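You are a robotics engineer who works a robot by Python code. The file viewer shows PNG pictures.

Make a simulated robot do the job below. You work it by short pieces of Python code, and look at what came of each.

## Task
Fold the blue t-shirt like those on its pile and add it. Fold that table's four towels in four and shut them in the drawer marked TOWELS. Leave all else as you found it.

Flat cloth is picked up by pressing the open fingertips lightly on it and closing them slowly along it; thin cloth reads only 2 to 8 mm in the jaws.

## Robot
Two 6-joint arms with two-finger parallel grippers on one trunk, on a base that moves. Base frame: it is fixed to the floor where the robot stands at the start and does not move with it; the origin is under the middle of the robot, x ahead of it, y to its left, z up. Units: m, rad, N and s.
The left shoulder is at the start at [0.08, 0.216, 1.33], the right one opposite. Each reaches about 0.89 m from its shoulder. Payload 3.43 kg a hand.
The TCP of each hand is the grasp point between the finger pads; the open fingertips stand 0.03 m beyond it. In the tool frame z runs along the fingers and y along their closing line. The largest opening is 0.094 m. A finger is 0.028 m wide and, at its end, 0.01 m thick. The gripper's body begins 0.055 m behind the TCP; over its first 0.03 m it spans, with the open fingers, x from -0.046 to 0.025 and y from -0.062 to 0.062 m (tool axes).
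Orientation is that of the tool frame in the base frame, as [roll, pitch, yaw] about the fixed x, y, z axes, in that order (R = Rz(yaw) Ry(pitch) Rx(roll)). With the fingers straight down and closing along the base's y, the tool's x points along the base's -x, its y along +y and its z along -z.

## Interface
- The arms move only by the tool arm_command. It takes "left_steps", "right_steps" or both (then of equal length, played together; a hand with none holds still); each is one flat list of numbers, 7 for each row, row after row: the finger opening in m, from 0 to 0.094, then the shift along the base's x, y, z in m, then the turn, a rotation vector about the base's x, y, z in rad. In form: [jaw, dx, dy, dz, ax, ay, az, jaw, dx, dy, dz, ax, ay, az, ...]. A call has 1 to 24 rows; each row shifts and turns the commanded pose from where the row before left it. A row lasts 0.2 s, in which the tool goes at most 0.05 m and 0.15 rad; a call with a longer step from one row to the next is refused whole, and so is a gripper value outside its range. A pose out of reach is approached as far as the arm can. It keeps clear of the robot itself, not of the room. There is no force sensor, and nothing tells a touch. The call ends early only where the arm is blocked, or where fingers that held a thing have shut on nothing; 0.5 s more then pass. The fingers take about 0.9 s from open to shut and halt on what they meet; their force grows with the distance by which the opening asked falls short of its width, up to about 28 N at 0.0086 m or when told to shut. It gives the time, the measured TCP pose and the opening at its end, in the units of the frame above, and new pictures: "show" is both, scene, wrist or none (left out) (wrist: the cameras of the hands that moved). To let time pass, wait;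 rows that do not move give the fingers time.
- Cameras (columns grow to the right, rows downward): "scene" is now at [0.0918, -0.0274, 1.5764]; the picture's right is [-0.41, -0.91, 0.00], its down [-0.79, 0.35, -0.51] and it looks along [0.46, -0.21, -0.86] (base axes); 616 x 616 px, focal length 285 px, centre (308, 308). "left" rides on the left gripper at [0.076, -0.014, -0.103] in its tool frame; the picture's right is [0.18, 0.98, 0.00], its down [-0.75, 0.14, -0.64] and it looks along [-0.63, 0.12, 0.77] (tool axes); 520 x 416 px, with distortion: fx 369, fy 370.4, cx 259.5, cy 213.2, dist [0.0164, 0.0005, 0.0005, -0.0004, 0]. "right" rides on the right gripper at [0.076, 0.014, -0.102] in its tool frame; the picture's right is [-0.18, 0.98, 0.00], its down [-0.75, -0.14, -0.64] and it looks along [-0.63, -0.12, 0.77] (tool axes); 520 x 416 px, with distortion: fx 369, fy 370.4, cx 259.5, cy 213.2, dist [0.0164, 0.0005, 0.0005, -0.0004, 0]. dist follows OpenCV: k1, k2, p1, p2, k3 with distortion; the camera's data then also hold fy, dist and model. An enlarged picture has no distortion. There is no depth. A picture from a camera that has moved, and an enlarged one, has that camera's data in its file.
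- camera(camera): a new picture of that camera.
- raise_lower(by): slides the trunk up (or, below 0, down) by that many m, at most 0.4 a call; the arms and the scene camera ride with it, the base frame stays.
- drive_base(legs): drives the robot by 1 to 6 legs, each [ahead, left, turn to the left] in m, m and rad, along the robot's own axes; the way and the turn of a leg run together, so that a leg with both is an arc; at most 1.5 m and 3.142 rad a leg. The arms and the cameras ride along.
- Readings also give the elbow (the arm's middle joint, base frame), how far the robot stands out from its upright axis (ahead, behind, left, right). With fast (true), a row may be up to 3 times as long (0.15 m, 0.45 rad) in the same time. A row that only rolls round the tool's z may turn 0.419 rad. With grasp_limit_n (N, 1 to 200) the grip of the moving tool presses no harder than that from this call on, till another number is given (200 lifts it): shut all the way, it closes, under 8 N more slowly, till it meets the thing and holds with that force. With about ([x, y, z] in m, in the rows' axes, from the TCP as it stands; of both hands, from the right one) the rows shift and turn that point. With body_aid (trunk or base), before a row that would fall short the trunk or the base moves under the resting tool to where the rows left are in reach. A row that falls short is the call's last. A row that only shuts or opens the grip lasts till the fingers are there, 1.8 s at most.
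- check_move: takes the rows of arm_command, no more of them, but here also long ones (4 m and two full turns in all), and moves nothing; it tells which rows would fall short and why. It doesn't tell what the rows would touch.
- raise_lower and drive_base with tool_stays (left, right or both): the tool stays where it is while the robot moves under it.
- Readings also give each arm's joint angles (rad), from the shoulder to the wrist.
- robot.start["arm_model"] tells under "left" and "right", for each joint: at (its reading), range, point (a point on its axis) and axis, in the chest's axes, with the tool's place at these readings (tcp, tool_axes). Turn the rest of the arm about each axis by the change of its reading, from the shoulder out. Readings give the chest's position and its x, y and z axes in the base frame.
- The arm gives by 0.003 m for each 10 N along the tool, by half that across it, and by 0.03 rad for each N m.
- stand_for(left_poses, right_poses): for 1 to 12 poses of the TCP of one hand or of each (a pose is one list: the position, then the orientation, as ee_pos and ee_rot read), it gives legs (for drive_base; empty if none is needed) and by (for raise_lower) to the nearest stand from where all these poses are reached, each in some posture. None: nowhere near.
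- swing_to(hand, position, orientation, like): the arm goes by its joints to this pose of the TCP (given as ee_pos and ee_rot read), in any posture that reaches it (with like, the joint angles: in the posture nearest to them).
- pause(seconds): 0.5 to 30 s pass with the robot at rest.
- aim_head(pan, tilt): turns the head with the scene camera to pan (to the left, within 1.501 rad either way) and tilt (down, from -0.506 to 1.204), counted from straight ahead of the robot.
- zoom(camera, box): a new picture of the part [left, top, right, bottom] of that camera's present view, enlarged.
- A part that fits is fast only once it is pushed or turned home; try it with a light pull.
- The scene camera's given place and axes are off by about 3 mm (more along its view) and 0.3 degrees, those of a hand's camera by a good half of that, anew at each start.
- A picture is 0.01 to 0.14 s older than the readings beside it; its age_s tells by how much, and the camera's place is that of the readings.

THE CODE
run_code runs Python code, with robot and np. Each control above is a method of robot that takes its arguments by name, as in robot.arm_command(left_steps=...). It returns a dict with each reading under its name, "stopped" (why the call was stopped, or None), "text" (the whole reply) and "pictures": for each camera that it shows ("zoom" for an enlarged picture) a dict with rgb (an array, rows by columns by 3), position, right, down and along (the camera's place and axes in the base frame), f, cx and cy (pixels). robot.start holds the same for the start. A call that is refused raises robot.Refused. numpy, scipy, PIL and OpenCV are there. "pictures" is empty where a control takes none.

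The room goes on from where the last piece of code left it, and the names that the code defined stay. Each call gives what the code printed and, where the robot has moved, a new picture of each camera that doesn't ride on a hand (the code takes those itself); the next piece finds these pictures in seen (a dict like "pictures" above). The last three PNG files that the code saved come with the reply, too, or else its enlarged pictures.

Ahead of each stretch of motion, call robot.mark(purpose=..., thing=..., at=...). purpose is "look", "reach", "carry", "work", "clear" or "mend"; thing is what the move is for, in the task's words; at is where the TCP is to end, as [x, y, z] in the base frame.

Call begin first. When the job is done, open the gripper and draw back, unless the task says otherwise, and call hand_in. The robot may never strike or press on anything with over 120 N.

Request:
begin()

```text
The code runs in /workdir/runs/start0.
time: 0.0
left_ee_pos: [0.3899, 0.0006, 0.8289]
left_ee_rot: [-3.142, 0.0, 3.142]
left_opening: 0.0941
left_joint angles: [-0.606, 0.073, 0.0, 1.81, 0.0, -1.883, 0.606]
left_elbow: [0.132, 0.179, 0.972]
right_ee_pos: [0.5283, -0.3926, 0.9036]
right_ee_rot: [3.14, -0.002, 3.142]
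right_opening: 0.0941
right_joint angles: [0.377, 0.407, 0.0, 1.588, 0.0, -1.995, -0.377]
right_elbow: [0.245, -0.281, 1.012]
trunk travel left (down, up): [-0.662, 0.178]
robot x, y, heading: [-0.0015, 0.0019, -0.002]
stands out: [0.58, 0.33, 0.31, 0.45]
chest position: [0.0003, -0.0001, 1.3302]
chest axes: [[1.0, 0.0, -0.0002], [0.0, 1.0, 0.0001], [0.0002, -0.0001, 1.0]]
head pan, tilt: [-0.417, 1.038]
at 0 s; pictures: scene
```

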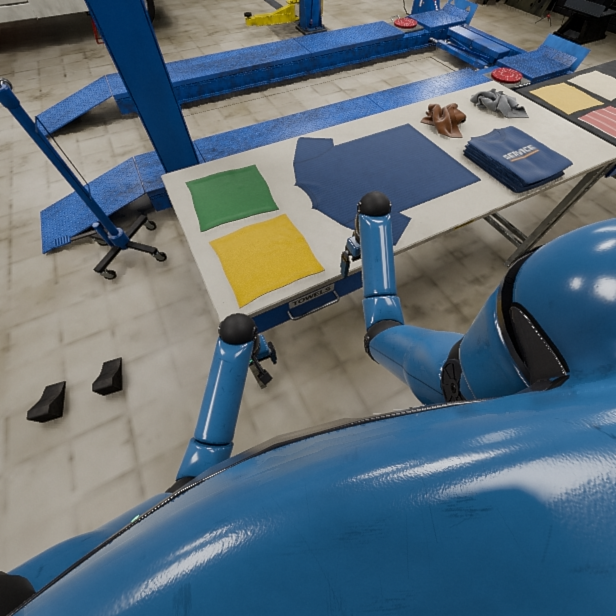

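```python
import json
from PIL import Image
print({k:(v if k!='pictures' else None) for k,v in robot.start.items()})
def save(p,name):
    Image.fromarray(p['rgb']).save(name)
z=robot.zoom(camera='scene',box=[150,110,430,390]); save(z['pictures']['zoom'],'a.png')
z=robot.zoom(camera='scene',box=[400,50,616,266]); save(z['pictures']['zoom'],'b.png')
z=robot.zoom(camera='scene',box=[270,100,510,280]); save(z['pictures']['zoom'],'c.png')
print({k:v for k,v in z['pictures']['zoom'].items() if k!='rgb'})
```

```text
{'stopped': None, 'text': 'time: 0.0\nleft_ee_pos: [0.3899, 0.0006, 0.8289]\nleft_ee_rot: [-3.142, 0.0, 3.142]\nleft_opening: 0.0941\nleft_joint angles: [-0.606, 0.073, 0.0, 1.81, 0.0, -1.883, 0.606]\nleft_elbow: [0.132, 0.179, 0.972]\nright_ee_pos: [0.5283, -0.3926, 0.9036]\nright_ee_rot: [3.14, -0.002, 3.142]\nright_opening: 0.0941\nright_joint angles: [0.377, 0.407, 0.0, 1.588, 0.0, -1.995, -0.377]\nright_elbow: [0.245, -0.281, 1.012]\ntrunk travel left (down, up): [-0.662, 0.178]\nrobot x, y, heading: [-0.0015, 0.0019, -0.002]\nstands out: [0.58, 0.33, 0.31, 0.45]\nchest position: [0.0003, -0.0001, 1.3302]\nchest axes: [[1.0, 0.0, -0.0002], [0.0, 1.0, 0.0001], [0.0002, -0.0001, 1.0]]\nhead pan, tilt: [-0.417, 1.038]', 'time': 0.0, 'left_ee_pos': [0.3899, 0.0006, 0.8289], 'left_ee_rot': [-3.142, 0.0, 3.142], 'left_opening': 0.0941, 'left_joint angles': [-0.606, 0.073, 0.0, 1.81, 0.0, -1.883, 0.606], 'left_elbow': [0.132, 0.179, 0.972], 'right_ee_pos': [0.5283, -0.3926, 0.9036], 'right_ee_rot': [3.14, -0.002, 3.142], 'right_opening': 0.0941, 'right_joint angles': [0.377, 0.407, 0.0, 1.588, 0.0, -1.995, -0.377], 'right_elbow': [0.245, -0.281, 1.012], 'trunk travel left (down, up)': [-0.662, 0.178], 'robot x, y, heading': [-0.0015, 0.0019, -0.002], 'stands out':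 [0.58, 0.33, 0.31, 0.45], 'chest position': [0.0003, -0.0001, 1.3302], 'chest axes': [[1.0, 0.0, -0.0002], [0.0, 1.0, 0.0001], [0.0002, -0.0001, 1.0]], 'head pan, tilt': [-0.417, 1.038], 'pictures': None, 'arm_model': {'left': {'at': [-0.6065, 0.07313, 0.0, 1.8106, 0.00035, -1.88373, 0.60615], 'range': [[-1.8675, 1.8675], [-1.15192, 2.16421], [0.0, 0.0], [0.03491, 2.56563], [-2.86234, 2.86234], [-2.00713, 2.00713], [-3.00197, 3.00197]], 'point': [[0.0797, 0.2157, 0.1021], [0.0797, 0.2157, 0.0002], [0.0863, 0.2112, -0.1082], [0.1319, 0.1796, -0.3585], [0.2207, 0.118, -0.3624], [0.3895, 0.0009, -0.2959], [0.3895, 0.0008, -0.3659]], 'axis': [[-0.0002, 0.0001, 1.0], [-0.57, -0.8217, -0.0001], [0.0, 0.0, 0.0], [-0.57, -0.8217, -0.0001], [-0.7817, 0.5423, -0.3081], [-0.5701, -0.8216, 0.0002], [-0.0001, 0.0004, 1.0]], 'slides': [False, False, False, False, False, False, False], 'tcp': [0.3895, 0.0008, -0.5009], 'tool_axes': [[-1.0, 0.0003, -0.0001], [0.0003, 1.0, -0.0004], [0.0001, -0.0004, -1.0]]}, 'right': {'at': [0.37629, 0.40649, 0.0, 1.5879, 0.0007, -1.99561, -0.37664], 'range': [[-1.8675, 1.8675], [-1.15192, 2.16421], [0.0, 0.0], [0.03491, 2.56563], [-2.86234, 2.86234], [-2.00713, 2.00713], [-3.00197, 3.00197]], 'point': [[0.0797, -0.2155, 0.1021], [0.0797, -0.2155, 0.0002], [0.1197, -0.2313, -0.0996], [0.2447, -0.2807, -0.318], [0.345, -0.3203, -0.3099], [0.5281, -0.3927, -0.2211], [0.528, -0.3926, -0.2911]], 'axis': [[0.0002, -0.0001, -1.0], [-0.3675, -0.93, 0.0], [0.0, 0.0, 0.0], [-0.3675, -0.93, 0.0], [0.8477, -0.3349, 0.4113], [-0.3672, -0.9301, -0.0006], [-0.0007, 0.0009, -1.0]], 'slides': [False, False, False, False, False, False, False], 'tcp': [0.5279, -0.3925, -0.4261], 'tool_axes': [[-1.0, -0.0005, 0.0007], [-0.0005, 1.0, 0.0009], [-0.0007, 0.0009, -1.0]]}}}
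{'position': array([ 0.0918, -0.0274,  1.5764]), 'right': array([-0.4054, -0.9142,  0.    ]), 'down': array([-0.7878,  0.3494, -0.5072]), 'along': array([ 0.4636, -0.2056, -0.8618]), 'f': 730.6, 'cx': 97.5, 'cy': 610.9, 'age_s': 0.037}
at 0 s; pictures: a.png, b.png, c.png
```

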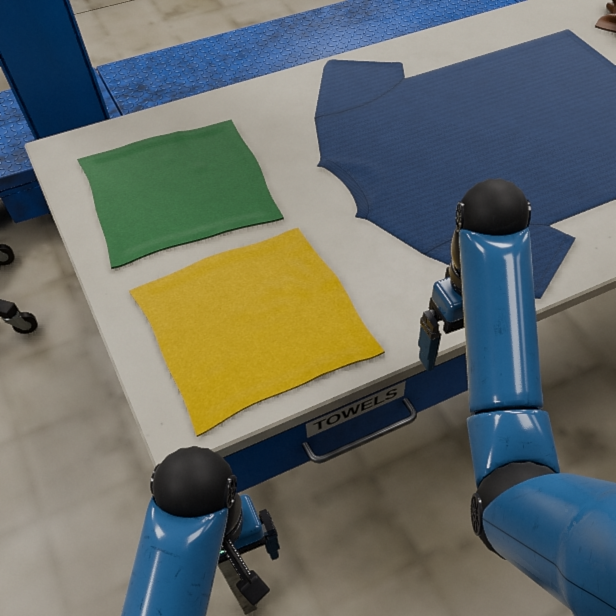

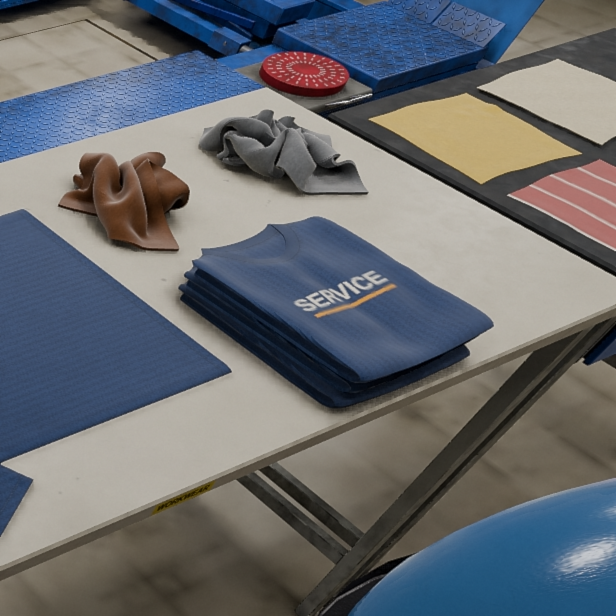

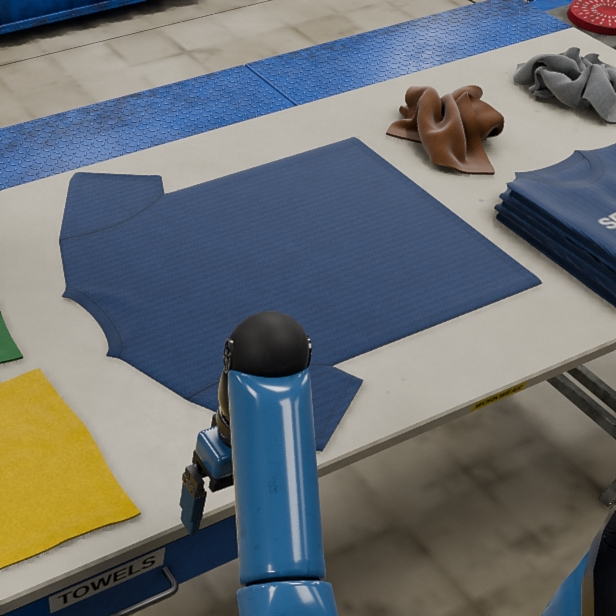

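```python
S0=robot.camera(camera='scene')['pictures']['scene']
R0=robot.camera(camera='right')['pictures']['right']; save(R0,'a.png')
L0=robot.camera(camera='left')['pictures']['left']; save(L0,'b.png')
print({k:v for k,v in R0.items() if k!='rgb'})
print({k:v for k,v in S0.items() if k!='rgb'})
z=robot.zoom(camera='scene',box=[455,105,585,205]); save(z['pictures']['zoom'],'c.png'); Zp=z['pictures']['zoom']
```

```text
{'position': array([ 0.4517, -0.3787,  1.0065]), 'right': array([1.855e-01, 9.826e-01, 5.000e-04]), 'down': array([ 0.7544, -0.1427,  0.6408]), 'along': array([ 0.6298, -0.1185, -0.7677]), 'f': 369.0, 'cx': 259.5, 'cy': 213.2, 'fy': 370.4, 'dist': array([ 0.0164,  0.0005,  0.0005, -0.0004,  0.    ]), 'model': 'radial', 'age_s': 0.046}
{'position': array([ 0.0918, -0.0274,  1.5764]), 'right': array([-0.4054, -0.9142,  0.    ]), 'down': array([-0.7878,  0.3494, -0.5072]), 'along': array([ 0.4636, -0.2056, -0.8618]), 'f': 284.7, 'cx': 308.0, 'cy': 308.0, 'age_s': 0.037}
at 0 s; pictures: a.png, b.png, c.png
```

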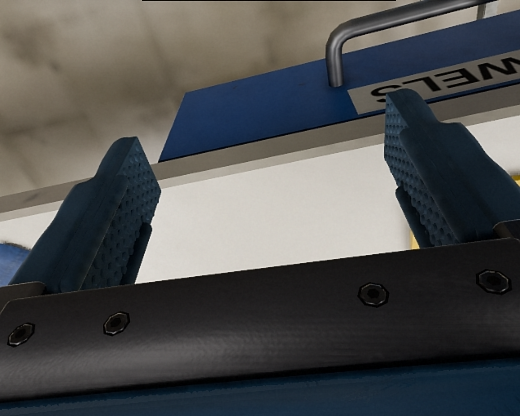

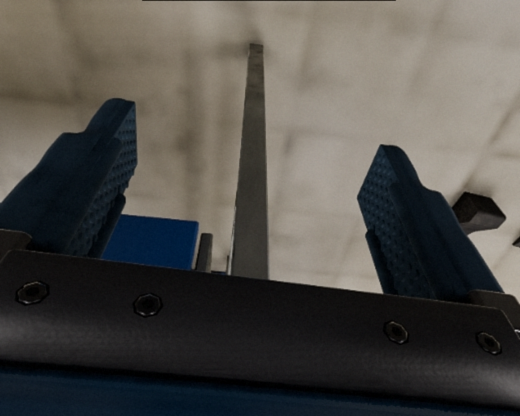

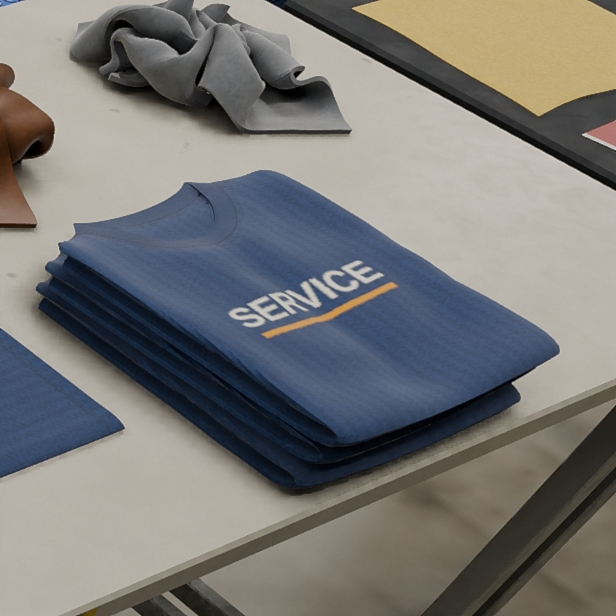

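```python
import cv2
from scipy.spatial.transform import Rotation as Rot
np.set_printoptions(precision=4,suppress=True,linewidth=150)
def ray(p,u,v):
    fx=p['f']; fy=p.get('fy',fx)
    if 'dist' in p:
        K=np.array([[fx,0,p['cx']],[0,fy,p['cy']],[0,0,1.]])
        x,y=cv2.undistortPoints(np.array([[[u,v]]],float),K,np.array(p['dist'],float))[0,0]
    else:
        x=(u-p['cx'])/fx; y=(v-p['cy'])/fy
    d=np.array(p['along'])+x*np.array(p['right'])+y*np.array(p['down'])
    return np.array(p['position'],float),d/np.linalg.norm(d)
def onz(p,u,v,z):
    o,d=ray(p,u,v); return o+d*(z-o[2])/d[2]
def proj(p,X):
    X=np.atleast_2d(X)-np.array(p['position'])
    a=X@np.array(p['along']); x=X@np.array(p['right'])/a; y=X@np.array(p['down'])/a
    if 'dist' in p:
        k1,k2,p1,p2,k3=p['dist']; r2=x*x+y*y; s=1+k1*r2+k2*r2*r2
        x,y=x*s+2*p1*x*y+p2*(r2+2*x*x),y*s+p1*(r2+2*y*y)+2*p2*x*y
    return np.stack([p['cx']+p['f']*x,p['cy']+p.get('fy',p['f'])*y],-1)
def tri(*obs):
    A=np.zeros((3,3)); b=np.zeros(3); rs=[]
    for p,u,v in obs:
        o,d=ray(p,u,v); M=np.eye(3)-np.outer(d,d); A+=M; b+=M@o; rs.append((o,M))
    X=np.linalg.solve(A,b)
    return X,[round(float(np.linalg.norm(M@(X-o))),4) for o,M in rs]
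def zoom(cam,box,name=None):
    p=robot.zoom(camera=cam,box=[int(b) for b in box])['pictures']['zoom']
    if name: save(p,name)
    return p
Zd=zoom('scene',[245,255,365,375],'a.png')
Zr=zoom('right',[150,0,520,296],'b.png')
```

```text
at 0 s; pictures: a.png, b.png
```

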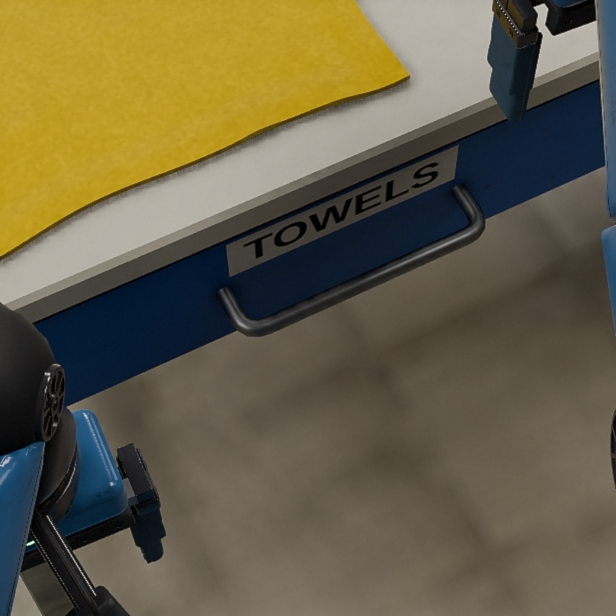

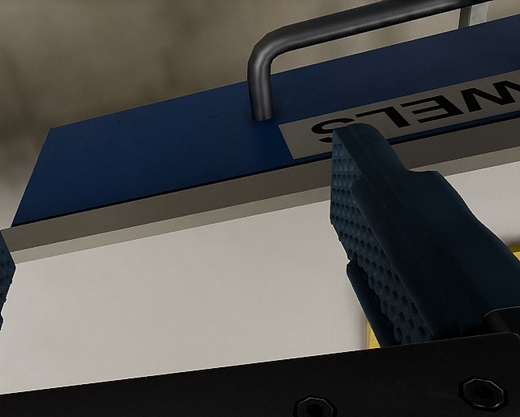

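```python
print(tri((Zd,453,181),(Zr,279,125)))
print(tri((Zd,459,145),(Zr,293,158)))
print(tri((Zd,458,188),(Zr,263,117)))
# table top edge: plane intersection
def plane(p,a,b):
    o,d1=ray(p,*a); _,d2=ray(p,*b); n=np.cross(d1,d2); n/=np.linalg.norm(n); return n,n@o
def line2(pa,pb,ys):
    (n1,c1),(n2,c2)=pa,pb
    return [np.linalg.solve(np.array([n1,n2,[0,1,0]]),[c1,c2,y]) for y in ys]
# top edge of the table
print(line2(plane(Zd,(20,306),(480,103)),plane(Zr,(20,263),(500,163)),[-0.1,-0.3,-0.5]))
print(line2(plane(Zd,(40,322),(480,134)),plane(Zr,(20,225),(500,118)),[-0.1,-0.3,-0.5]))
Ze=zoom('scene',[290,265,350,325],'a.png')
```

```text
(array([ 0.5651, -0.3351,  0.7486]), [0.0019, 0.0019])
(array([ 0.5648, -0.3362,  0.7891]), [0.0027, 0.0027])
(array([ 0.5655, -0.3408,  0.7353]), [0.0024, 0.0024])
[array([ 0.583 , -0.1   ,  0.7739]), array([ 0.6862, -0.3   ,  0.6275]), array([ 0.7894, -0.5   ,  0.4812])]
[array([ 0.4992, -0.1   ,  0.8869]), array([ 0.5165, -0.3   ,  0.8761]), array([ 0.5337, -0.5   ,  0.8652])]
at 0 s; pictures: a.png
```

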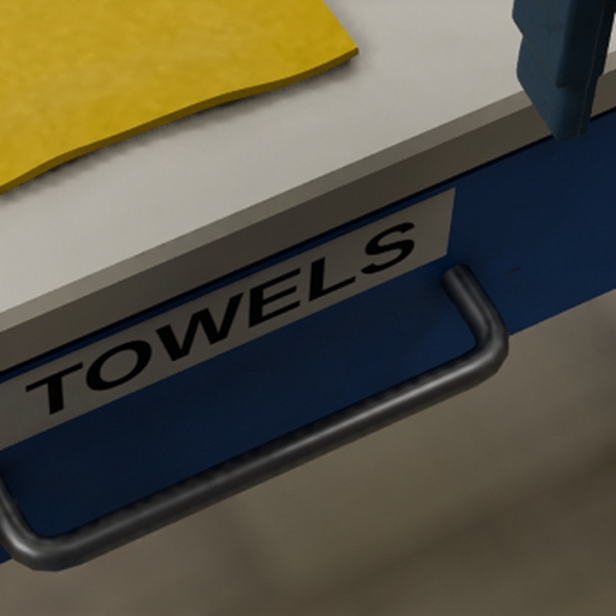

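```python
def onx(p,u,v,x):
    o,d=ray(p,u,v); return o+d*(x-o[0])/d[0]
for x in (0.555,0.56,0.565,0.57):
    print(x,onx(Zr,260,213,x),onx(Ze,308,173,x),'| low',onx(Zr,260,172,x),onx(Ze,308,243,x))
def topview(p,z,x0,x1,y0,y1,res=0.002,name=None,grid=0.1):
    xs=np.arange(x1,x0,-res); ys=np.arange(y1,y0,-res)
    X,Y=np.meshgrid(xs,ys,indexing='ij')
    P=np.stack([X,Y,np.full_like(X,z)],-1).reshape(-1,3)
    uv=proj(p,P).reshape(X.shape+(2,)).astype(np.float32)
    im=cv2.remap(p['rgb'],uv[...,0],uv[...,1],cv2.INTER_CUBIC)
    im=np.ascontiguousarray(im)
    if grid:
        ov=im.copy()
        for x in np.arange(np.ceil(x0/grid)*grid,x1,grid):
            r=int(round((x1-x)/res)); cv2.line(ov,(0,r),(im.shape[1],r),(255,0,0),1); cv2.putText(im,'%.2f'%x,(2,r-2),0,0.4,(255,0,0),1);cv2.putText(ov,'%.2f'%x,(2,r-2),0,0.4,(255,0,0),1)
        for y in np.arange(np.ceil(y0/grid)*grid,y1,grid):
            c=int(round((y1-y)/res)); cv2.line(ov,(c,0),(c,im.shape[0]),(255,0,0),1); cv2.putText(im,'%.2f'%y,(c+2,12),0,0.4,(255,0,0),1);cv2.putText(ov,'%.2f'%y,(c+2,12),0,0.4,(255,0,0),1)
        im=cv2.addWeighted(im,0.7,ov,0.3,0)
    if name: Image.fromarray(im).save(name)
    return im
Za=zoom('scene',[150,50,616,516])
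topview(Za,0.82,0.4,1.5,-2.2,0.1,0.0018,'a.png');
```

```text
0.555 [ 0.555  -0.359   0.8408] [ 0.555  -0.274   0.8487] | low [ 0.555  -0.3542  0.8099] [ 0.555  -0.2755  0.81  ]
0.56 [ 0.56   -0.3581  0.8328] [ 0.56   -0.2767  0.8408] | low [ 0.56   -0.353   0.8003] [ 0.56   -0.2782  0.8017]
0.565 [ 0.565  -0.3571  0.8248] [ 0.565  -0.2793  0.833 ] | low [ 0.565  -0.3518  0.7908] [ 0.565  -0.2809  0.7934]
0.57 [ 0.57   -0.3561  0.8168] [ 0.57   -0.282   0.8251] | low [ 0.57   -0.3506  0.7813] [ 0.57   -0.2836  0.7851]
at 0 s; pictures: a.png
```

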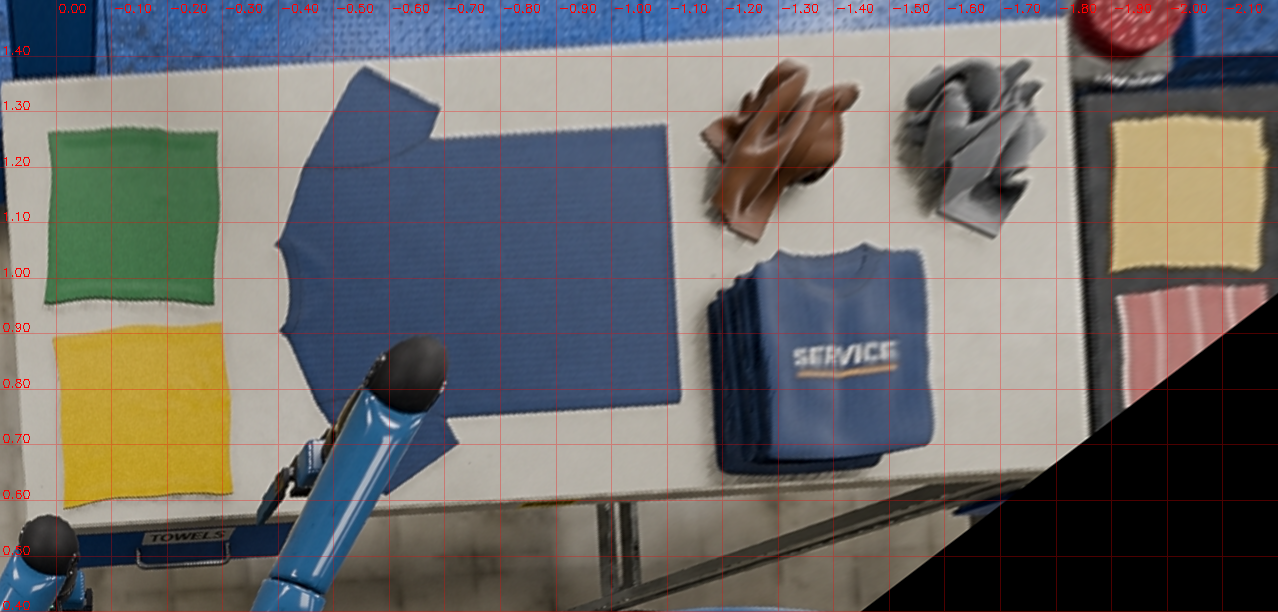

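```python
down=[np.pi,0,np.pi]
for x in (0.9,1.0,1.05,1.1,1.15,1.2,1.27,1.35):
    try:
        r=robot.stand_for(left_poses=[[x,-0.55,0.855]+down],right_poses=[[x,-1.05,0.855]+down])
        print(x,r['text'])
    except Exception as e: print(x,'ERR',e)
```

```text
0.9 legs: [[0.45, -0.525, 0.0]]
by: 0.0
1.0 legs: [[0.45, -0.75, 0.0]]
by: 0.0
1.05 legs: [[0.45, -0.6, 0.0]]
by: -0.1
1.1 legs: [[0.45, -0.75, 0.0]]
by: -0.1
1.15 legs: [[0.45, -0.675, 0.0]]
by: -0.2
1.2 legs: None
by: None
1.27 legs: None
by: None
1.35 legs: None
by: None
at 0 s; pictures: scene
```

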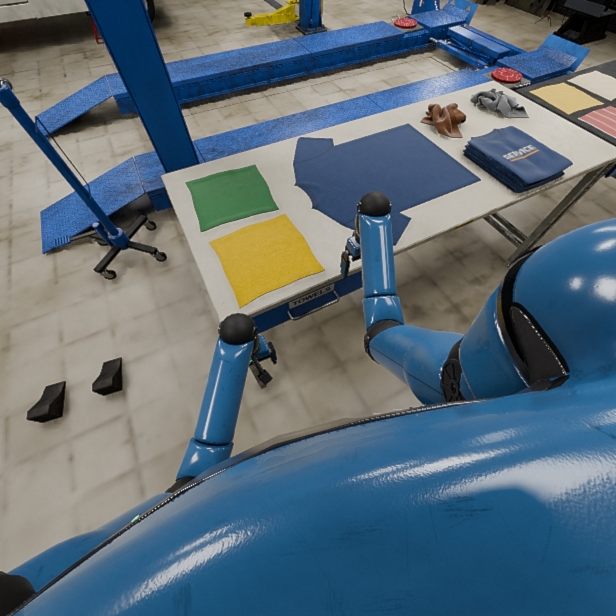

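```python
for x,y in ((1.2,0.7),(1.35,0.7),(1.1,0.7),(1.15,-0.1),(1.12,-0.2)):
    r=robot.stand_for(left_poses=[[x,y,0.855]+down])
    print(x,y,r['text'].replace('\n',' '))
for x,y in ((0.2,-1.9),(0.2,-2.5),(-1,0)):
    r=robot.stand_for(right_poses=[[x,y,0.855]+down])
    print(x,y,r['text'].replace('\n',' '))
AM=robot.start['arm_model']
def fk(side,q):
    m=AM[side]; R=np.eye(3); t=np.zeros(3); pts=[]
    for i in range(7):
        a=np.array(m['axis'][i]); p=np.array(m['point'][i])
        pts.append(R@p+t)
        if np.linalg.norm(a)<0.5: continue
        Ri=Rot.from_rotvec(a/np.linalg.norm(a)*(q[i]-m['at'][i])).as_matrix()
        t=R@(p-Ri@p)+t; R=R@Ri
    return R@np.array(m['tcp'])+t, R@np.array(m['tool_axes']).T, pts
print(fk('left',AM['left']['at'])[:2])
print(fk('left',[0]*7))
```

```text
1.2 0.7 legs: [[0.675, 0.375, 0.0]] by: 0.0
1.35 0.7 legs: [[0.75, 0.45, 0.0], [0.0, 0.0, -0.262]] by: 0.0
1.1 0.7 legs: [[0.6, 0.375, 0.0]] by: 0.0
1.15 -0.1 legs: [[0.675, 0.375, 0.0], [0.0, 0.0, -1.571]] by: 0.0
1.12 -0.2 legs: [[0.375, -0.375, 0.0], [0.0, 0.0, -0.524]] by: -0.1
0.2 -1.9 legs: [[0.15, -1.2, 0.0]] by: 0.0
0.2 -2.5 legs: None by: None
-1 0 legs: None by: None
(array([ 0.3895,  0.0008, -0.5009]), array([[-1.    ,  0.0003,  0.0001],
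       [ 0.0003,  1.    , -0.0004],
       [-0.0001, -0.0004, -1.    ]]))
(array([ 0.0799,  0.2157, -0.8847]), array([[-1.    , -0.0002,  0.0003],
       [-0.0002,  1.    , -0.0001],
       [-0.0003, -0.0001, -1.    ]]), [array([0.0797, 0.2157, 0.1021]), array([0.0797, 0.2157, 0.0002]), array([ 0.0797,  0.2157, -0.1085]), array([ 0.1168,  0.2157, -0.3622]), array([ 0.0798,  0.2157, -0.4638]), array([ 0.0798,  0.2157, -0.6797]), array([ 0.0799,  0.2156, -0.7497])])
at 0 s; pictures: scene
```

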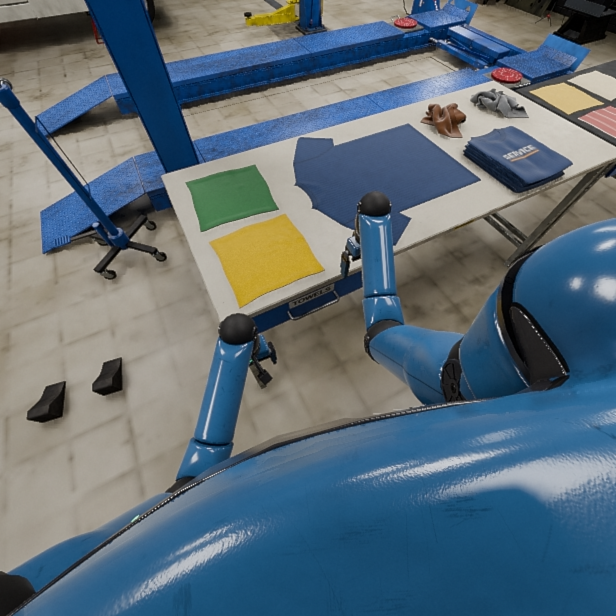

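```python
Z0={}
Z0['hem']=zoom('scene',[395,110,495,210],'a.png')
Z0['crump']=zoom('scene',[410,60,540,170],'b.png')
Z0['collar']=zoom('scene',[270,125,370,225],'c.png')
Z0['pile']=Zp
Z0['tow']=zoom('scene',[155,145,335,325])
```

```text
at 0 s; pictures: a.png, b.png, c.png
```

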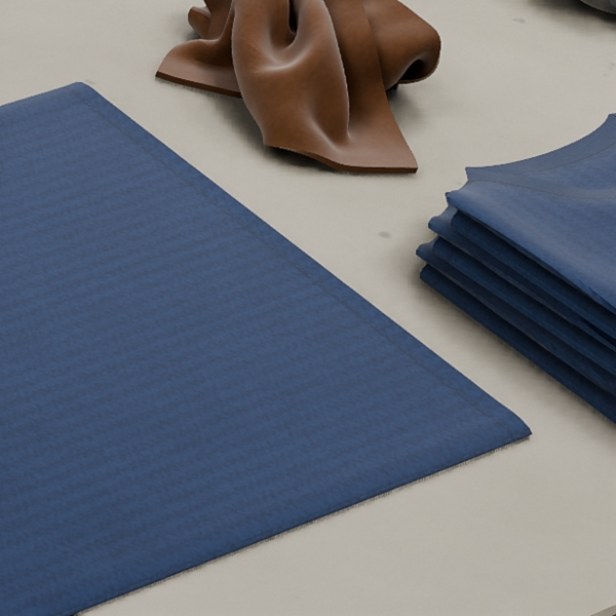

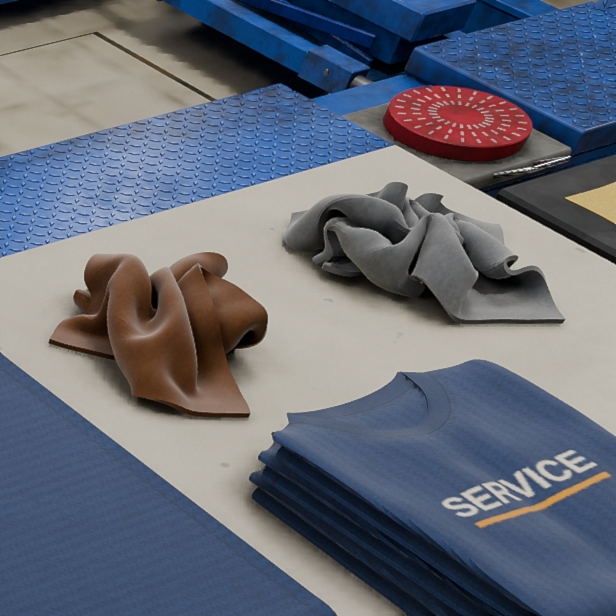

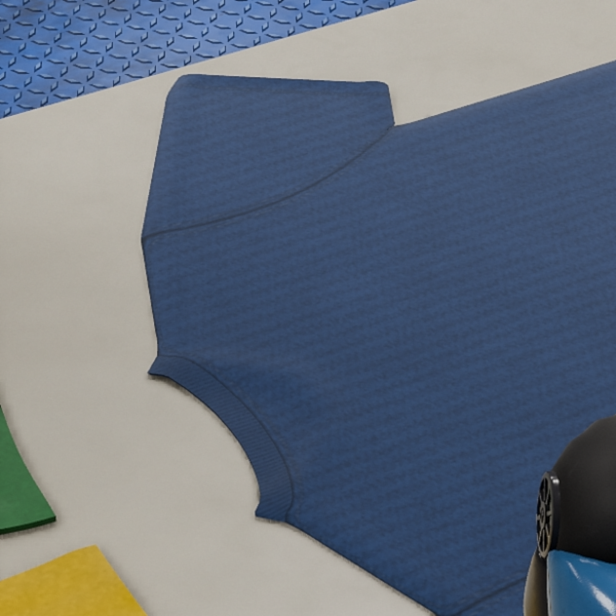

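```python
RD=np.diag([-1.,1,-1])
def Rz(a): return Rot.from_rotvec([0,0,a]).as_matrix()
def Ry(a): return Rot.from_rotvec([0,a,0]).as_matrix()
def Rx(a): return Rot.from_rotvec([a,0,0]).as_matrix()
rad=np.radians
def ik(side,p,R,base):
    # base=(x,y,heading,chest z); returns q(6), margin info, elbow (world)
    bx,by,h,cz=base; B=Rz(h); sg=1 if side=='left' else -1
    S=np.array([0.0797,0.2156*sg,0])
    pl=B.T@(np.array(p)-[bx,by,cz]); Rl=B.T@R
    W=pl-0.205*Rl[:,2]-S
    yaw=np.arctan2(W[1],W[0]); r=np.hypot(W[0],W[1])
    if abs(yaw)>1.8675: yaw-=np.sign(yaw)*np.pi; r=-r
    l1=np.hypot(0.037,0.3622); l2=np.hypot(0.037,0.3175); a1=np.arctan2(0.037,0.3622); a2=np.arctan2(0.037,0.3175)
    d=np.linalg.norm(W); c=(d*d-l1*l1-l2*l2)/(2*l1*l2)
    if c>1 or d>0.680: return None,d,None
    e=np.arccos(max(c,-1)); q4=e+a1+a2
    th=np.arctan2(r,-W[2])-np.arctan2(l2*np.sin(e),l1+l2*np.cos(e)); q2=th-a1
    F=Rz(yaw)@Ry(-(q2+q4)); M=F.T@Rl@RD.T
    # M = Rz(a) Ry(-q6) Rz(b), q6<0
    a,bb,b=Rot.from_matrix(M).as_euler('ZYZ')
    el=B@(S+Rz(yaw)@np.array([l1*np.sin(th),0,-l1*np.cos(th)]))+[bx,by,cz]
    return np.array([yaw*sg,q2,q4,a,-bb,b]),d,el
def ikok(side,p,R,base):
    q,d,el=ik(side,p,R,base)
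    if q is None: return 'FAR %.3f'%d
    bad=[]
    if not -1.15<q[1]<2.16: bad.append('q2')
    if q[2]>2.565: bad.append('elbow')
    if abs(q[4])>2.0: bad.append('wrist')
    if abs(q[3])>2.86: bad.append('q5')
    if abs(q[5])>3.0: bad.append('q7')
    return ('BAD'+str(bad) if bad else 'ok')+' d=%.3f q=%s elz=%.2f'%(d,np.round(q,2),el[2])
print(ikok('left',[0.3899,0.0006,0.8289],RD,(0,0,0,1.33)))
print(ikok('right',[0.5283,-0.3926,0.9036],RD,(0,0,0,1.33)))
ZT=0.828
A=onz(S0,232,321,ZT); 
e1=onz(Zd,20,306,ZT); e2=onz(Zp,616,373,ZT); e3=onz(Zp,80,608,ZT)
print(e1,e2,e3,np.degrees(np.arctan2(e2[0]-e1[0],-(e2[1]-e1[1]))))
print(onz(Z0['hem'],530,433,ZT),onz(Z0['hem'],85,83,ZT))
print([onz(Z0['collar'],*a,ZT) for a in ((183,75),(386,83),(395,125),(143,238),(149,373),(256,516))])
```

```text
ok d=0.480 q=[-0.61  0.07  1.81  0.   -1.88  0.61] elz=0.97
ok d=0.531 q=[ 0.38  0.41  1.59  0.   -1.99  0.38] elz=1.01
[ 0.5454 -0.034   0.828 ] [ 0.6462 -1.5716  0.828 ] [ 0.6018 -0.9251  0.828 ] 3.7497494427918894
[ 0.7651 -1.1106  0.828 ] [ 1.2582 -1.0886  0.828 ]
[array([ 1.3648, -0.5492,  0.828 ]), array([ 1.292 , -0.6864,  0.828 ]), array([ 1.239 , -0.6676,  0.828 ]), array([ 1.1863, -0.4425,  0.828 ]), array([ 1.0478, -0.3896,  0.828 ]), array([ 0.8928, -0.3976,  0.828 ])]
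at 0 s; pictures: none, as the robot has not moved
```

```python
for cz in (1.33,1.40):
  for p in ([0.33,0.36,0.97],[0.33,0.34,0.93],[0.37,0.19,0.86],[0.37,0.19,0.93]):
    print(cz,p,ikok('left',p,RD,(0,0,0,cz)))
  for p in ([0.45,-0.36,0.95],[0.48,-0.25,0.86],[0.48,-0.25,0.93]):
    print(cz,p,ikok('right',p,RD,(0,0,0,cz)))
  # near fold path for left: fold line at x=0.575 radius 0.21
  for th in (0,45,90,135,180):
    t=rad(th); tip=np.array([0.575-0.21*np.cos(t),0.19,0.83+0.21*np.sin(t)*0.8])
    for tilt in (0,-30+th/3):
        R=Ry(rad(tilt))@RD
        print('  ',th,tilt,ikok('left',tip-0.03*R[:,2],R,(0,0,0,cz)))
```

```text
1.33 [0.33, 0.36, 0.97] BAD['wrist'] d=0.328 q=[ 0.52  0.02  2.37  0.   -2.39 -0.52] elz=0.97
1.33 [0.33, 0.34, 0.93] BAD['wrist'] d=0.341 q=[ 0.46 -0.08  2.32  0.   -2.24 -0.46] elz=0.97
1.33 [0.37, 0.19, 0.86] BAD['wrist'] d=0.394 q=[-0.09 -0.14  2.14  0.   -2.    0.09] elz=0.97
1.33 [0.37, 0.19, 0.93] BAD['wrist'] d=0.351 q=[-0.09 -0.05  2.29  0.   -2.24  0.09] elz=0.97
1.33 [0.45, -0.36, 0.95] BAD['wrist'] d=0.434 q=[ 0.37  0.25  1.99  0.   -2.24  0.37] elz=0.99
1.33 [0.48, -0.25, 0.86] ok d=0.481 q=[ 0.09  0.16  1.8   0.   -1.96  0.09] elz=0.98
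1.33 [0.48, -0.25, 0.93] BAD['wrist'] d=0.447 q=[ 0.09  0.23  1.94  0.   -2.17  0.09] elz=0.99
   0 0 BAD['wrist'] d=0.390 q=[-0.09 -0.15  2.15 -0.   -2.    0.09] elz=0.97
   0 -30.0 ok d=0.342 q=[-0.15 -0.52  2.32 -0.08 -1.28  0.15] elz=1.00
   45 0 BAD['wrist'] d=0.377 q=[-0.07  0.18  2.2   0.   -2.38  0.07] elz=0.98
   45 -15.0 BAD['wrist'] d=0.326 q=[-0.09  0.02  2.37 -0.03 -2.13  0.07] elz=0.97
   90 0 BAD['wrist'] d=0.505 q=[-0.05  0.59  1.7   0.   -2.29  0.05] elz=1.05
   90 0.0 BAD['wrist'] d=0.505 q=[-0.05  0.59  1.7   0.   -2.29  0.05] elz=1.05
   135 0 ok d=0.661 q=[-0.04  1.    0.74 -0.   -1.74  0.04] elz=1.17
   135 15.0 FAR 0.722
   180 0 FAR 0.754
   180 30.0 FAR 0.875
1.4 [0.33, 0.36, 0.97] BAD['wrist'] d=0.366 q=[ 0.52 -0.1   2.24  0.   -2.14 -0.52] elz=1.04
1.4 [0.33, 0.34, 0.93] ok d=0.385 q=[ 0.46 -0.17  2.17  0.   -2.   -0.46] elz=1.04
1.4 [0.37, 0.19, 0.86] ok d=0.444 q=[-0.09 -0.18  1.95 -0.   -1.77  0.09] elz=1.04
1.4 [0.37, 0.19, 0.93] BAD['wrist'] d=0.394 q=[-0.09 -0.14  2.14  0.   -2.    0.09] elz=1.04
1.4 [0.45, -0.36, 0.95] BAD['wrist'] d=0.467 q=[ 0.37  0.16  1.86 -0.   -2.03  0.37] elz=1.05
1.4 [0.48, -0.25, 0.86] ok d=0.523 q=[ 0.09  0.13  1.62  0.   -1.75  0.09] elz=1.05
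1.4 [0.48, -0.25, 0.93] ok d=0.481 q=[ 0.09  0.16  1.8   0.   -1.96  0.09] elz=1.05
   0 0 ok d=0.441 q=[-0.09 -0.19  1.96 -0.   -1.77  0.09] elz=1.04
   0 -30.0 ok d=0.404 q=[-0.15 -0.52  2.1  -0.09 -1.06  0.17] elz=1.07
   45 0 BAD['wrist'] d=0.409 q=[-0.07  0.07  2.08  0.   -2.15  0.07] elz=1.04
   45 -15.0 ok d=0.364 q=[-0.09 -0.1   2.24 -0.02 -1.88  0.08] elz=1.04
   90 0 BAD['wrist'] d=0.523 q=[-0.05  0.5   1.62 -0.   -2.12  0.05] elz=1.10
   90 0.0 BAD['wrist'] d=0.523 q=[-0.05  0.5   1.62 -0.   -2.12  0.05] elz=1.10
   135 0 ok d=0.680 q=[-0.04  1.04  0.44  0.   -1.48  0.04] elz=1.25
   135 15.0 FAR 0.740
   180 0 FAR 0.781
   180 30.0 FAR 0.901
at 0 s; pictures: none, as the robot has not moved
```

```python
ST={}
def upd(r):
    for k,v in r.items():
        if k not in('pictures','text'): ST[k]=v
    return r
def brief(r=None):
    print('t',ST['time'],'stopped',ST.get('stopped'),'base',ST['robot x, y, heading'],'chest',ST['chest position'])
    for s in('left','right'):
        print(' ',s,ST[s+'_ee_pos'],ST[s+'_ee_rot'],'open',ST[s+'_opening'],'q',ST[s+'_joint angles'])
upd(robot.start)
def basepose():
    c=ST['chest position']; ax=ST['chest axes'][0]
    return (c[0],c[1],np.arctan2(ax[1],ax[0]),c[2])
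def leg_to(x,y,h,frm=None):
    bx,by,bh,_=basepose() if frm is None else frm
    d=Rz(-bh)[:2,:2]@np.array([x-bx,y-by]); t=h-bh
    if abs(t)>1e-4:
        V=np.array([[np.sin(t),-(1-np.cos(t))],[1-np.cos(t),np.sin(t)]])/t
        d=np.linalg.solve(V,d)
    return [float(d[0]),float(d[1]),float(t)]
robot.mark(purpose='reach',thing='blue t-shirt',at=[0.68,-0.65,0.92])
r=upd(robot.raise_lower(by=0.08)); brief()
leg=leg_to(0.395,-0.853,0.063); print(leg)
r=upd(robot.drive_base(legs=[leg])); print(r['text'])
r=upd(robot.aim_head(pan=0.0,tilt=1.0)); brief()
```

```text
t 1.5 stopped None base [-0.0016, 0.0019, -0.002] chest [0.0003, -0.0001, 1.4102]
  left [0.3899, 0.0007, 0.9086] [-3.142, -0.002, 3.142] open 0.0941 q [-0.606, 0.073, 0.0, 1.81, 0.0, -1.883, 0.606]
  right [0.5284, -0.3928, 0.9831] [3.14, -0.002, 3.142] open 0.0941 q [0.377, 0.407, 0.0, 1.587, 0.0, -1.993, -0.377]
[0.367703094338498, -0.8650509346625415, 0.063]
time: 6.7
left_ee_pos: [0.7916, -0.841, 0.9092]
left_ee_rot: [3.142, 0.0, -3.075]
left_opening: 0.0941
left_joint angles: [-0.606, 0.073, 0.0, 1.81, 0.0, -1.885, 0.606]
left_elbow: [0.523, -0.68, 1.052]
right_ee_pos: [0.9554, -1.2243, 0.9841]
right_ee_rot: [-3.142, -0.002, -3.075]
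right_opening: 0.0941
right_joint angles: [0.377, 0.407, 0.0, 1.588, 0.0, -1.997, -0.377]
right_elbow: [0.666, -1.132, 1.092]
trunk travel left (down, up): [-0.742, 0.098]
robot x, y, heading: [0.4036, -0.8694, 0.069]
stands out: [0.58, 0.4, 0.38, 0.45]
chest position: [0.4026, -0.8671, 1.4102]
chest axes: [[0.9978, 0.0658, 0.0001], [-0.0658, 0.9978, -0.0007], [-0.0001, 0.0007, 1.0]]
head pan, tilt: [-0.417, 1.038]
t 8.0 stopped None base [0.4037, -0.8697, 0.069] chest [0.4031, -0.8682, 1.4102]
  left [0.792, -0.8419, 0.9091] [3.142, 0.0, -3.077] open 0.0941 q [-0.606, 0.073, 0.0, 1.81, 0.0, -1.885, 0.606]
  right [0.9557, -1.2252, 0.9837] [3.14, -0.002, -3.075] open 0.0941 q [0.377, 0.407, 0.0, 1.588, 0.0, -1.997, -0.377]
at 8 s; pictures: scene
```

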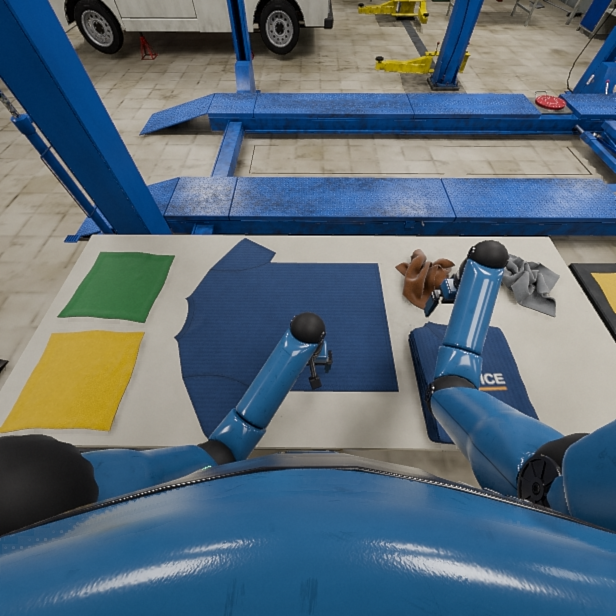

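```python
S1=robot.camera(camera='scene')['pictures']['scene']
print({k:v for k,v in S1.items() if k!='rgb'})
Z1={}
Z1['hem']=zoom('scene',[320,240,490,410],'a.png')
Z1['collar']=zoom('scene',[130,225,290,385],'b.png')
Z1['near']=zoom('scene',[80,320,300,540],'c.png')
```

```text
{'position': array([ 0.5026, -0.8616,  1.659 ]), 'right': array([ 0.0668, -0.9978,  0.    ]), 'down': array([-0.84  , -0.0563, -0.5396]), 'along': array([ 0.5384,  0.036 , -0.8419]), 'f': 284.7, 'cx': 308.0, 'cy': 308.0, 'age_s': 0.046}
at 8 s; pictures: a.png, b.png, c.png
```

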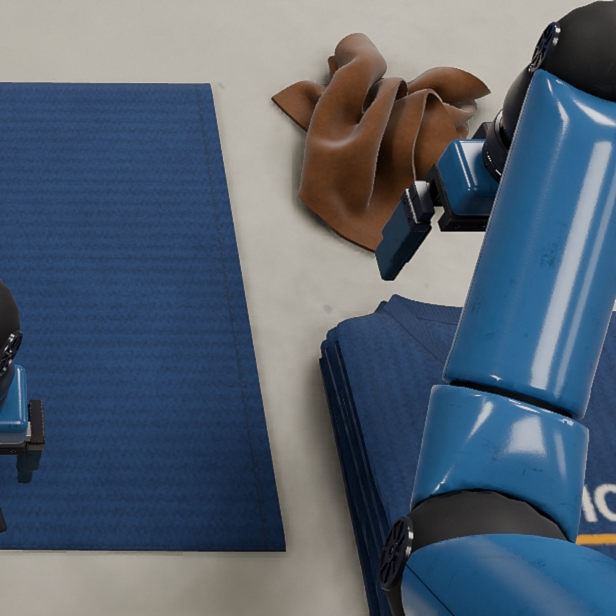

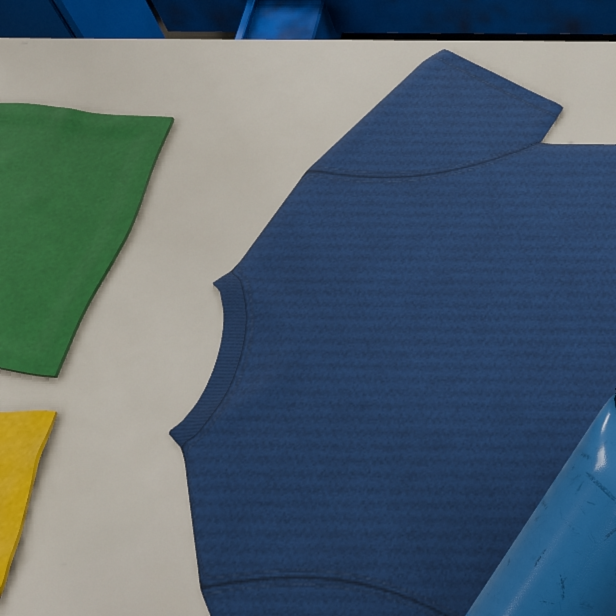

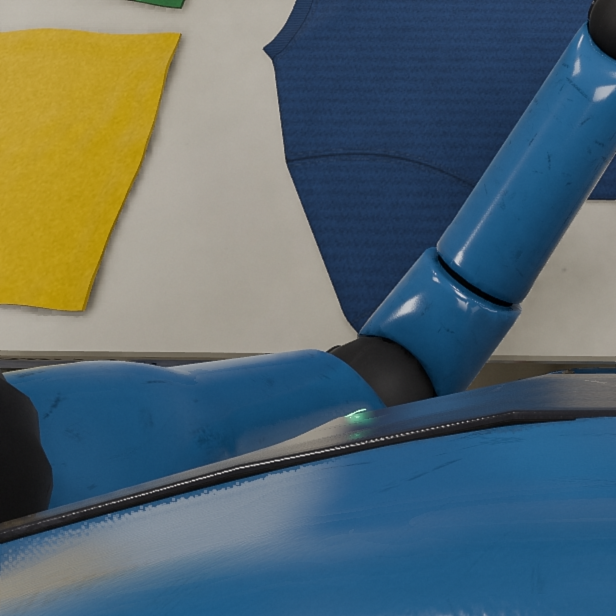

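```python
print('hem near',tri((Z0['hem'],531,435),(Z1['hem'],286,551)))
print('hem far',tri((Z0['hem'],85,83),(Z1['hem'],210,83)))
print('spot',tri((Z0['hem'],385,235),(Z1['hem'],327,309)))
print('brown corner',tri((Z0['hem'],157,73),(Z1['hem'],272,97)))
print('collar far',tri((Z0['collar'],149,373),(Z1['collar'],214,283)))
print('collar near',tri((Z0['collar'],256,516),(Z1['collar'],169,433)))
print('shoulder far',tri((Z0['collar'],143,238),(Z1['collar'],308,170)))
print('armpit far',tri((Z0['collar'],395,126),(Z1['collar'],541,143)))
print('green',tri((Z0['collar'],55,518),(Z1['collar'],57,374)))
print('yellow',tri((Z0['collar'],96,545),(Z1['collar'],54,411)))
print('yellow near',tri((Ze,357,49),(Z1['near'],82,309)))
R1=robot.camera(camera='right')['pictures']['right']; save(R1,'a.png')
L1=robot.camera(camera='left')['pictures']['left']; save(L1,'b.png')
Z1['pile']=zoom('scene',[390,290,560,460],'c.png')
```

```text
hem near (array([ 0.762 , -1.1096,  0.8283]), [0.0009, 0.0009])
hem far (array([ 1.2509, -1.0804,  0.8341]), [0.0015, 0.0015])
spot (array([ 0.9892, -1.1707,  0.8283]), [0.0009, 0.0009])
brown corner (array([ 1.2404, -1.1442,  0.8318]), [0.0007, 0.0007])
collar far (array([ 1.0462, -0.3897,  0.8279]), [0.0011, 0.0011])
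collar near (array([ 0.8923, -0.3979,  0.8276]), [0.0007, 0.0007])
shoulder far (array([ 1.1849, -0.4424,  0.8282]), [0.0007, 0.0007])
armpit far (array([ 1.2359, -0.6668,  0.828 ]), [0.0012, 0.0012])
green (array([ 0.9414, -0.2825,  0.8281]), [0.0003, 0.0003])
yellow (array([ 0.9043, -0.2957,  0.8316]), [0.0006, 0.0006])
yellow near (array([ 0.6037, -0.3152,  0.8311]), [0.0004, 0.0004])
at 8 s; pictures: a.png, b.png, c.png
```

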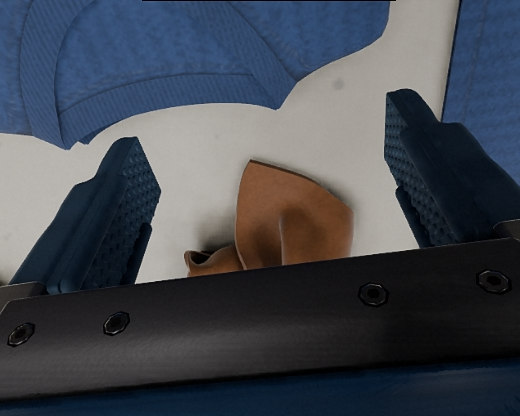

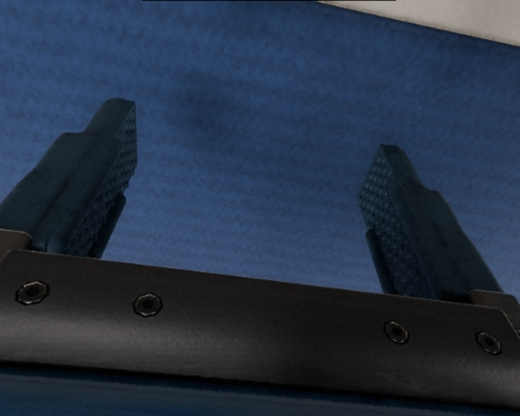

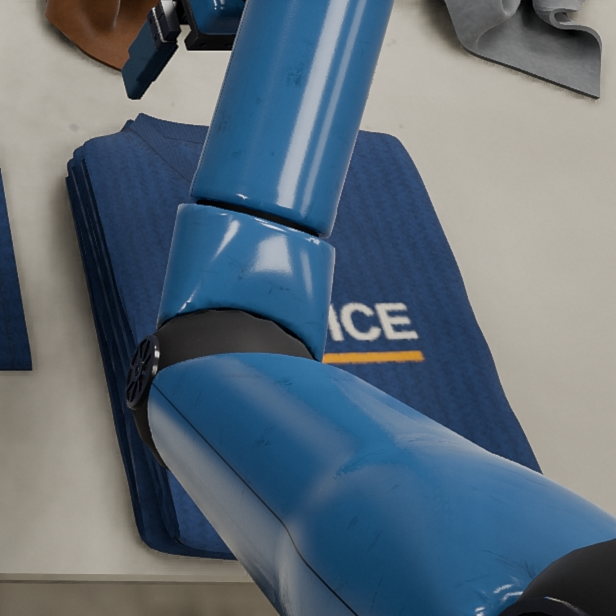

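```python
print('spot',tri((Z0['hem'],385,235),(Z1['hem'],327,309),(R1,339,83)), tri((Z0['hem'],385,235),(R1,339,83)))
print('brown c',tri((Z0['hem'],416,169),(R1,250,160)))
print('pile collar L',tri((Zp,75,224),(Z1['pile'],142,113),(R1,279,109)))
print('pile collar R',tri((Zp,187,182),(R1,68,149)))
print('print end',tri((Zp,397,286),(Z1['pile'],423,356)))
ZT=0.826
TH=0.0645
# table frame
e=[onz(Z1['near'],u,v,ZT) for u,v in((20,351),(600,356))]+[onz(Z1['pile'],u,v,ZT) for u,v in((10,572),(240,574))]+[onz(Zd,20,306,ZT),onz(Zp,616,373,ZT)]
e=np.array(e); print(e); cf=np.polyfit(e[:,1],e[:,0],1); print(cf)
TH=-np.arctan(cf[0]); O=np.array([cf[1],0,0]); RT=Rz(TH)
def T(p): return RT.T@(np.array(p)-O)
def W(t): return RT@np.array(t,float)+O
print('TH',TH,'robot',T(ST['chest position']))
for n,(p,u,v) in dict(hemN=(Z1['hem'],286,551),hemF=(Z1['hem'],210,83),colF=(Z1['collar'],214,283),colN=(Z1['collar'],169,433),shF=(Z1['collar'],308,170),shN=(Z1['near'],287,161),tipF=(Z1['collar'],444,50),cufF=(Z1['collar'],563,107),pitF=(Z1['collar'],541,143),tipN=(Z1['near'],355,331),edgeN=(Z1['near'],600,199),farEdge=(Z1['collar'],300,40)).items():
    print(n,T(onz(p,u,v,0.828)))
print('cufN',T(onz(S0,270+363/616*240,70+380/616*240,0.828)))
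for n,(p,u,v) in dict(a=(Zp,60,243),b=(Zp,268,171),c=(Zp,559,348),d=(Zp,340,444)).items(): print('pile top',n,T(onz(p,u,v,0.885)))
for n,(p,u,v) in dict(a=(Zp,40,306),c=(Zp,521,398),d=(Zp,292,492),d2=(Z1['pile'],145,545)).items(): print('pile bot',n,T(onz(p,u,v,0.832)))
```

```text
spot (array([ 0.9861, -1.1705,  0.8285]), [0.0034, 0.0019, 0.0051]) (array([ 0.9852, -1.1702,  0.8281]), [0.0042, 0.0042])
brown c (array([ 1.039 , -1.241 ,  0.8321]), [0.0053, 0.0053])
pile collar L (array([ 0.9802, -1.2155,  0.8709]), [0.0028, 0.0024, 0.0041])
pile collar R (array([ 0.9864, -1.3517,  0.8769]), [0.0029, 0.0029])
print end (array([ 0.7747, -1.3904,  0.882 ]), [0.0001, 0.0001])
[[ 0.564  -0.2699  0.826 ]
 [ 0.5965 -0.819   0.826 ]
 [ 0.6121 -1.0789  0.826 ]
 [ 0.622  -1.246   0.826 ]
 [ 0.5466 -0.034   0.826 ]
 [ 0.6477 -1.5758  0.826 ]]
[-0.0636  0.5449]
TH 0.06347476237024811 robot [-0.1966 -0.8575  1.4102]
hemN [ 0.1455 -1.1215  0.828 ]
hemF [ 0.6433 -1.1247  0.828 ]
colF [ 0.4742 -0.4215  0.828 ]
colN [ 0.3205 -0.4197  0.828 ]
shF [ 0.6098 -0.4824  0.828 ]
shN [ 0.1869 -0.48    0.828 ]
tipF [ 0.7772 -0.5963  0.828 ]
cufF [ 0.695  -0.7288  0.828 ]
pitF [ 0.6459 -0.7098  0.828 ]
tipN [ 0.0201 -0.5855  0.828 ]
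edgeN [ 0.1474 -0.8163  0.828 ]
farEdge [ 0.7918 -0.4394  0.828 ]
cufN [ 0.1039 -0.7268  0.828 ]
pile top a [ 0.3267 -1.1805  0.885 ]
pile top b [ 0.3267 -1.4432  0.885 ]
pile top c [ 0.0118 -1.4431  0.885 ]
pile top d [ 0.0079 -1.1756  0.885 ]
pile bot a [ 0.3162 -1.1797  0.832 ]
pile bot c [ 0.0141 -1.4594  0.832 ]
pile bot d [ 0.0176 -1.1793  0.832 ]
pile bot d2 [ 0.0162 -1.1812  0.832 ]
at 8 s; pictures: none, as the robot has not moved
```

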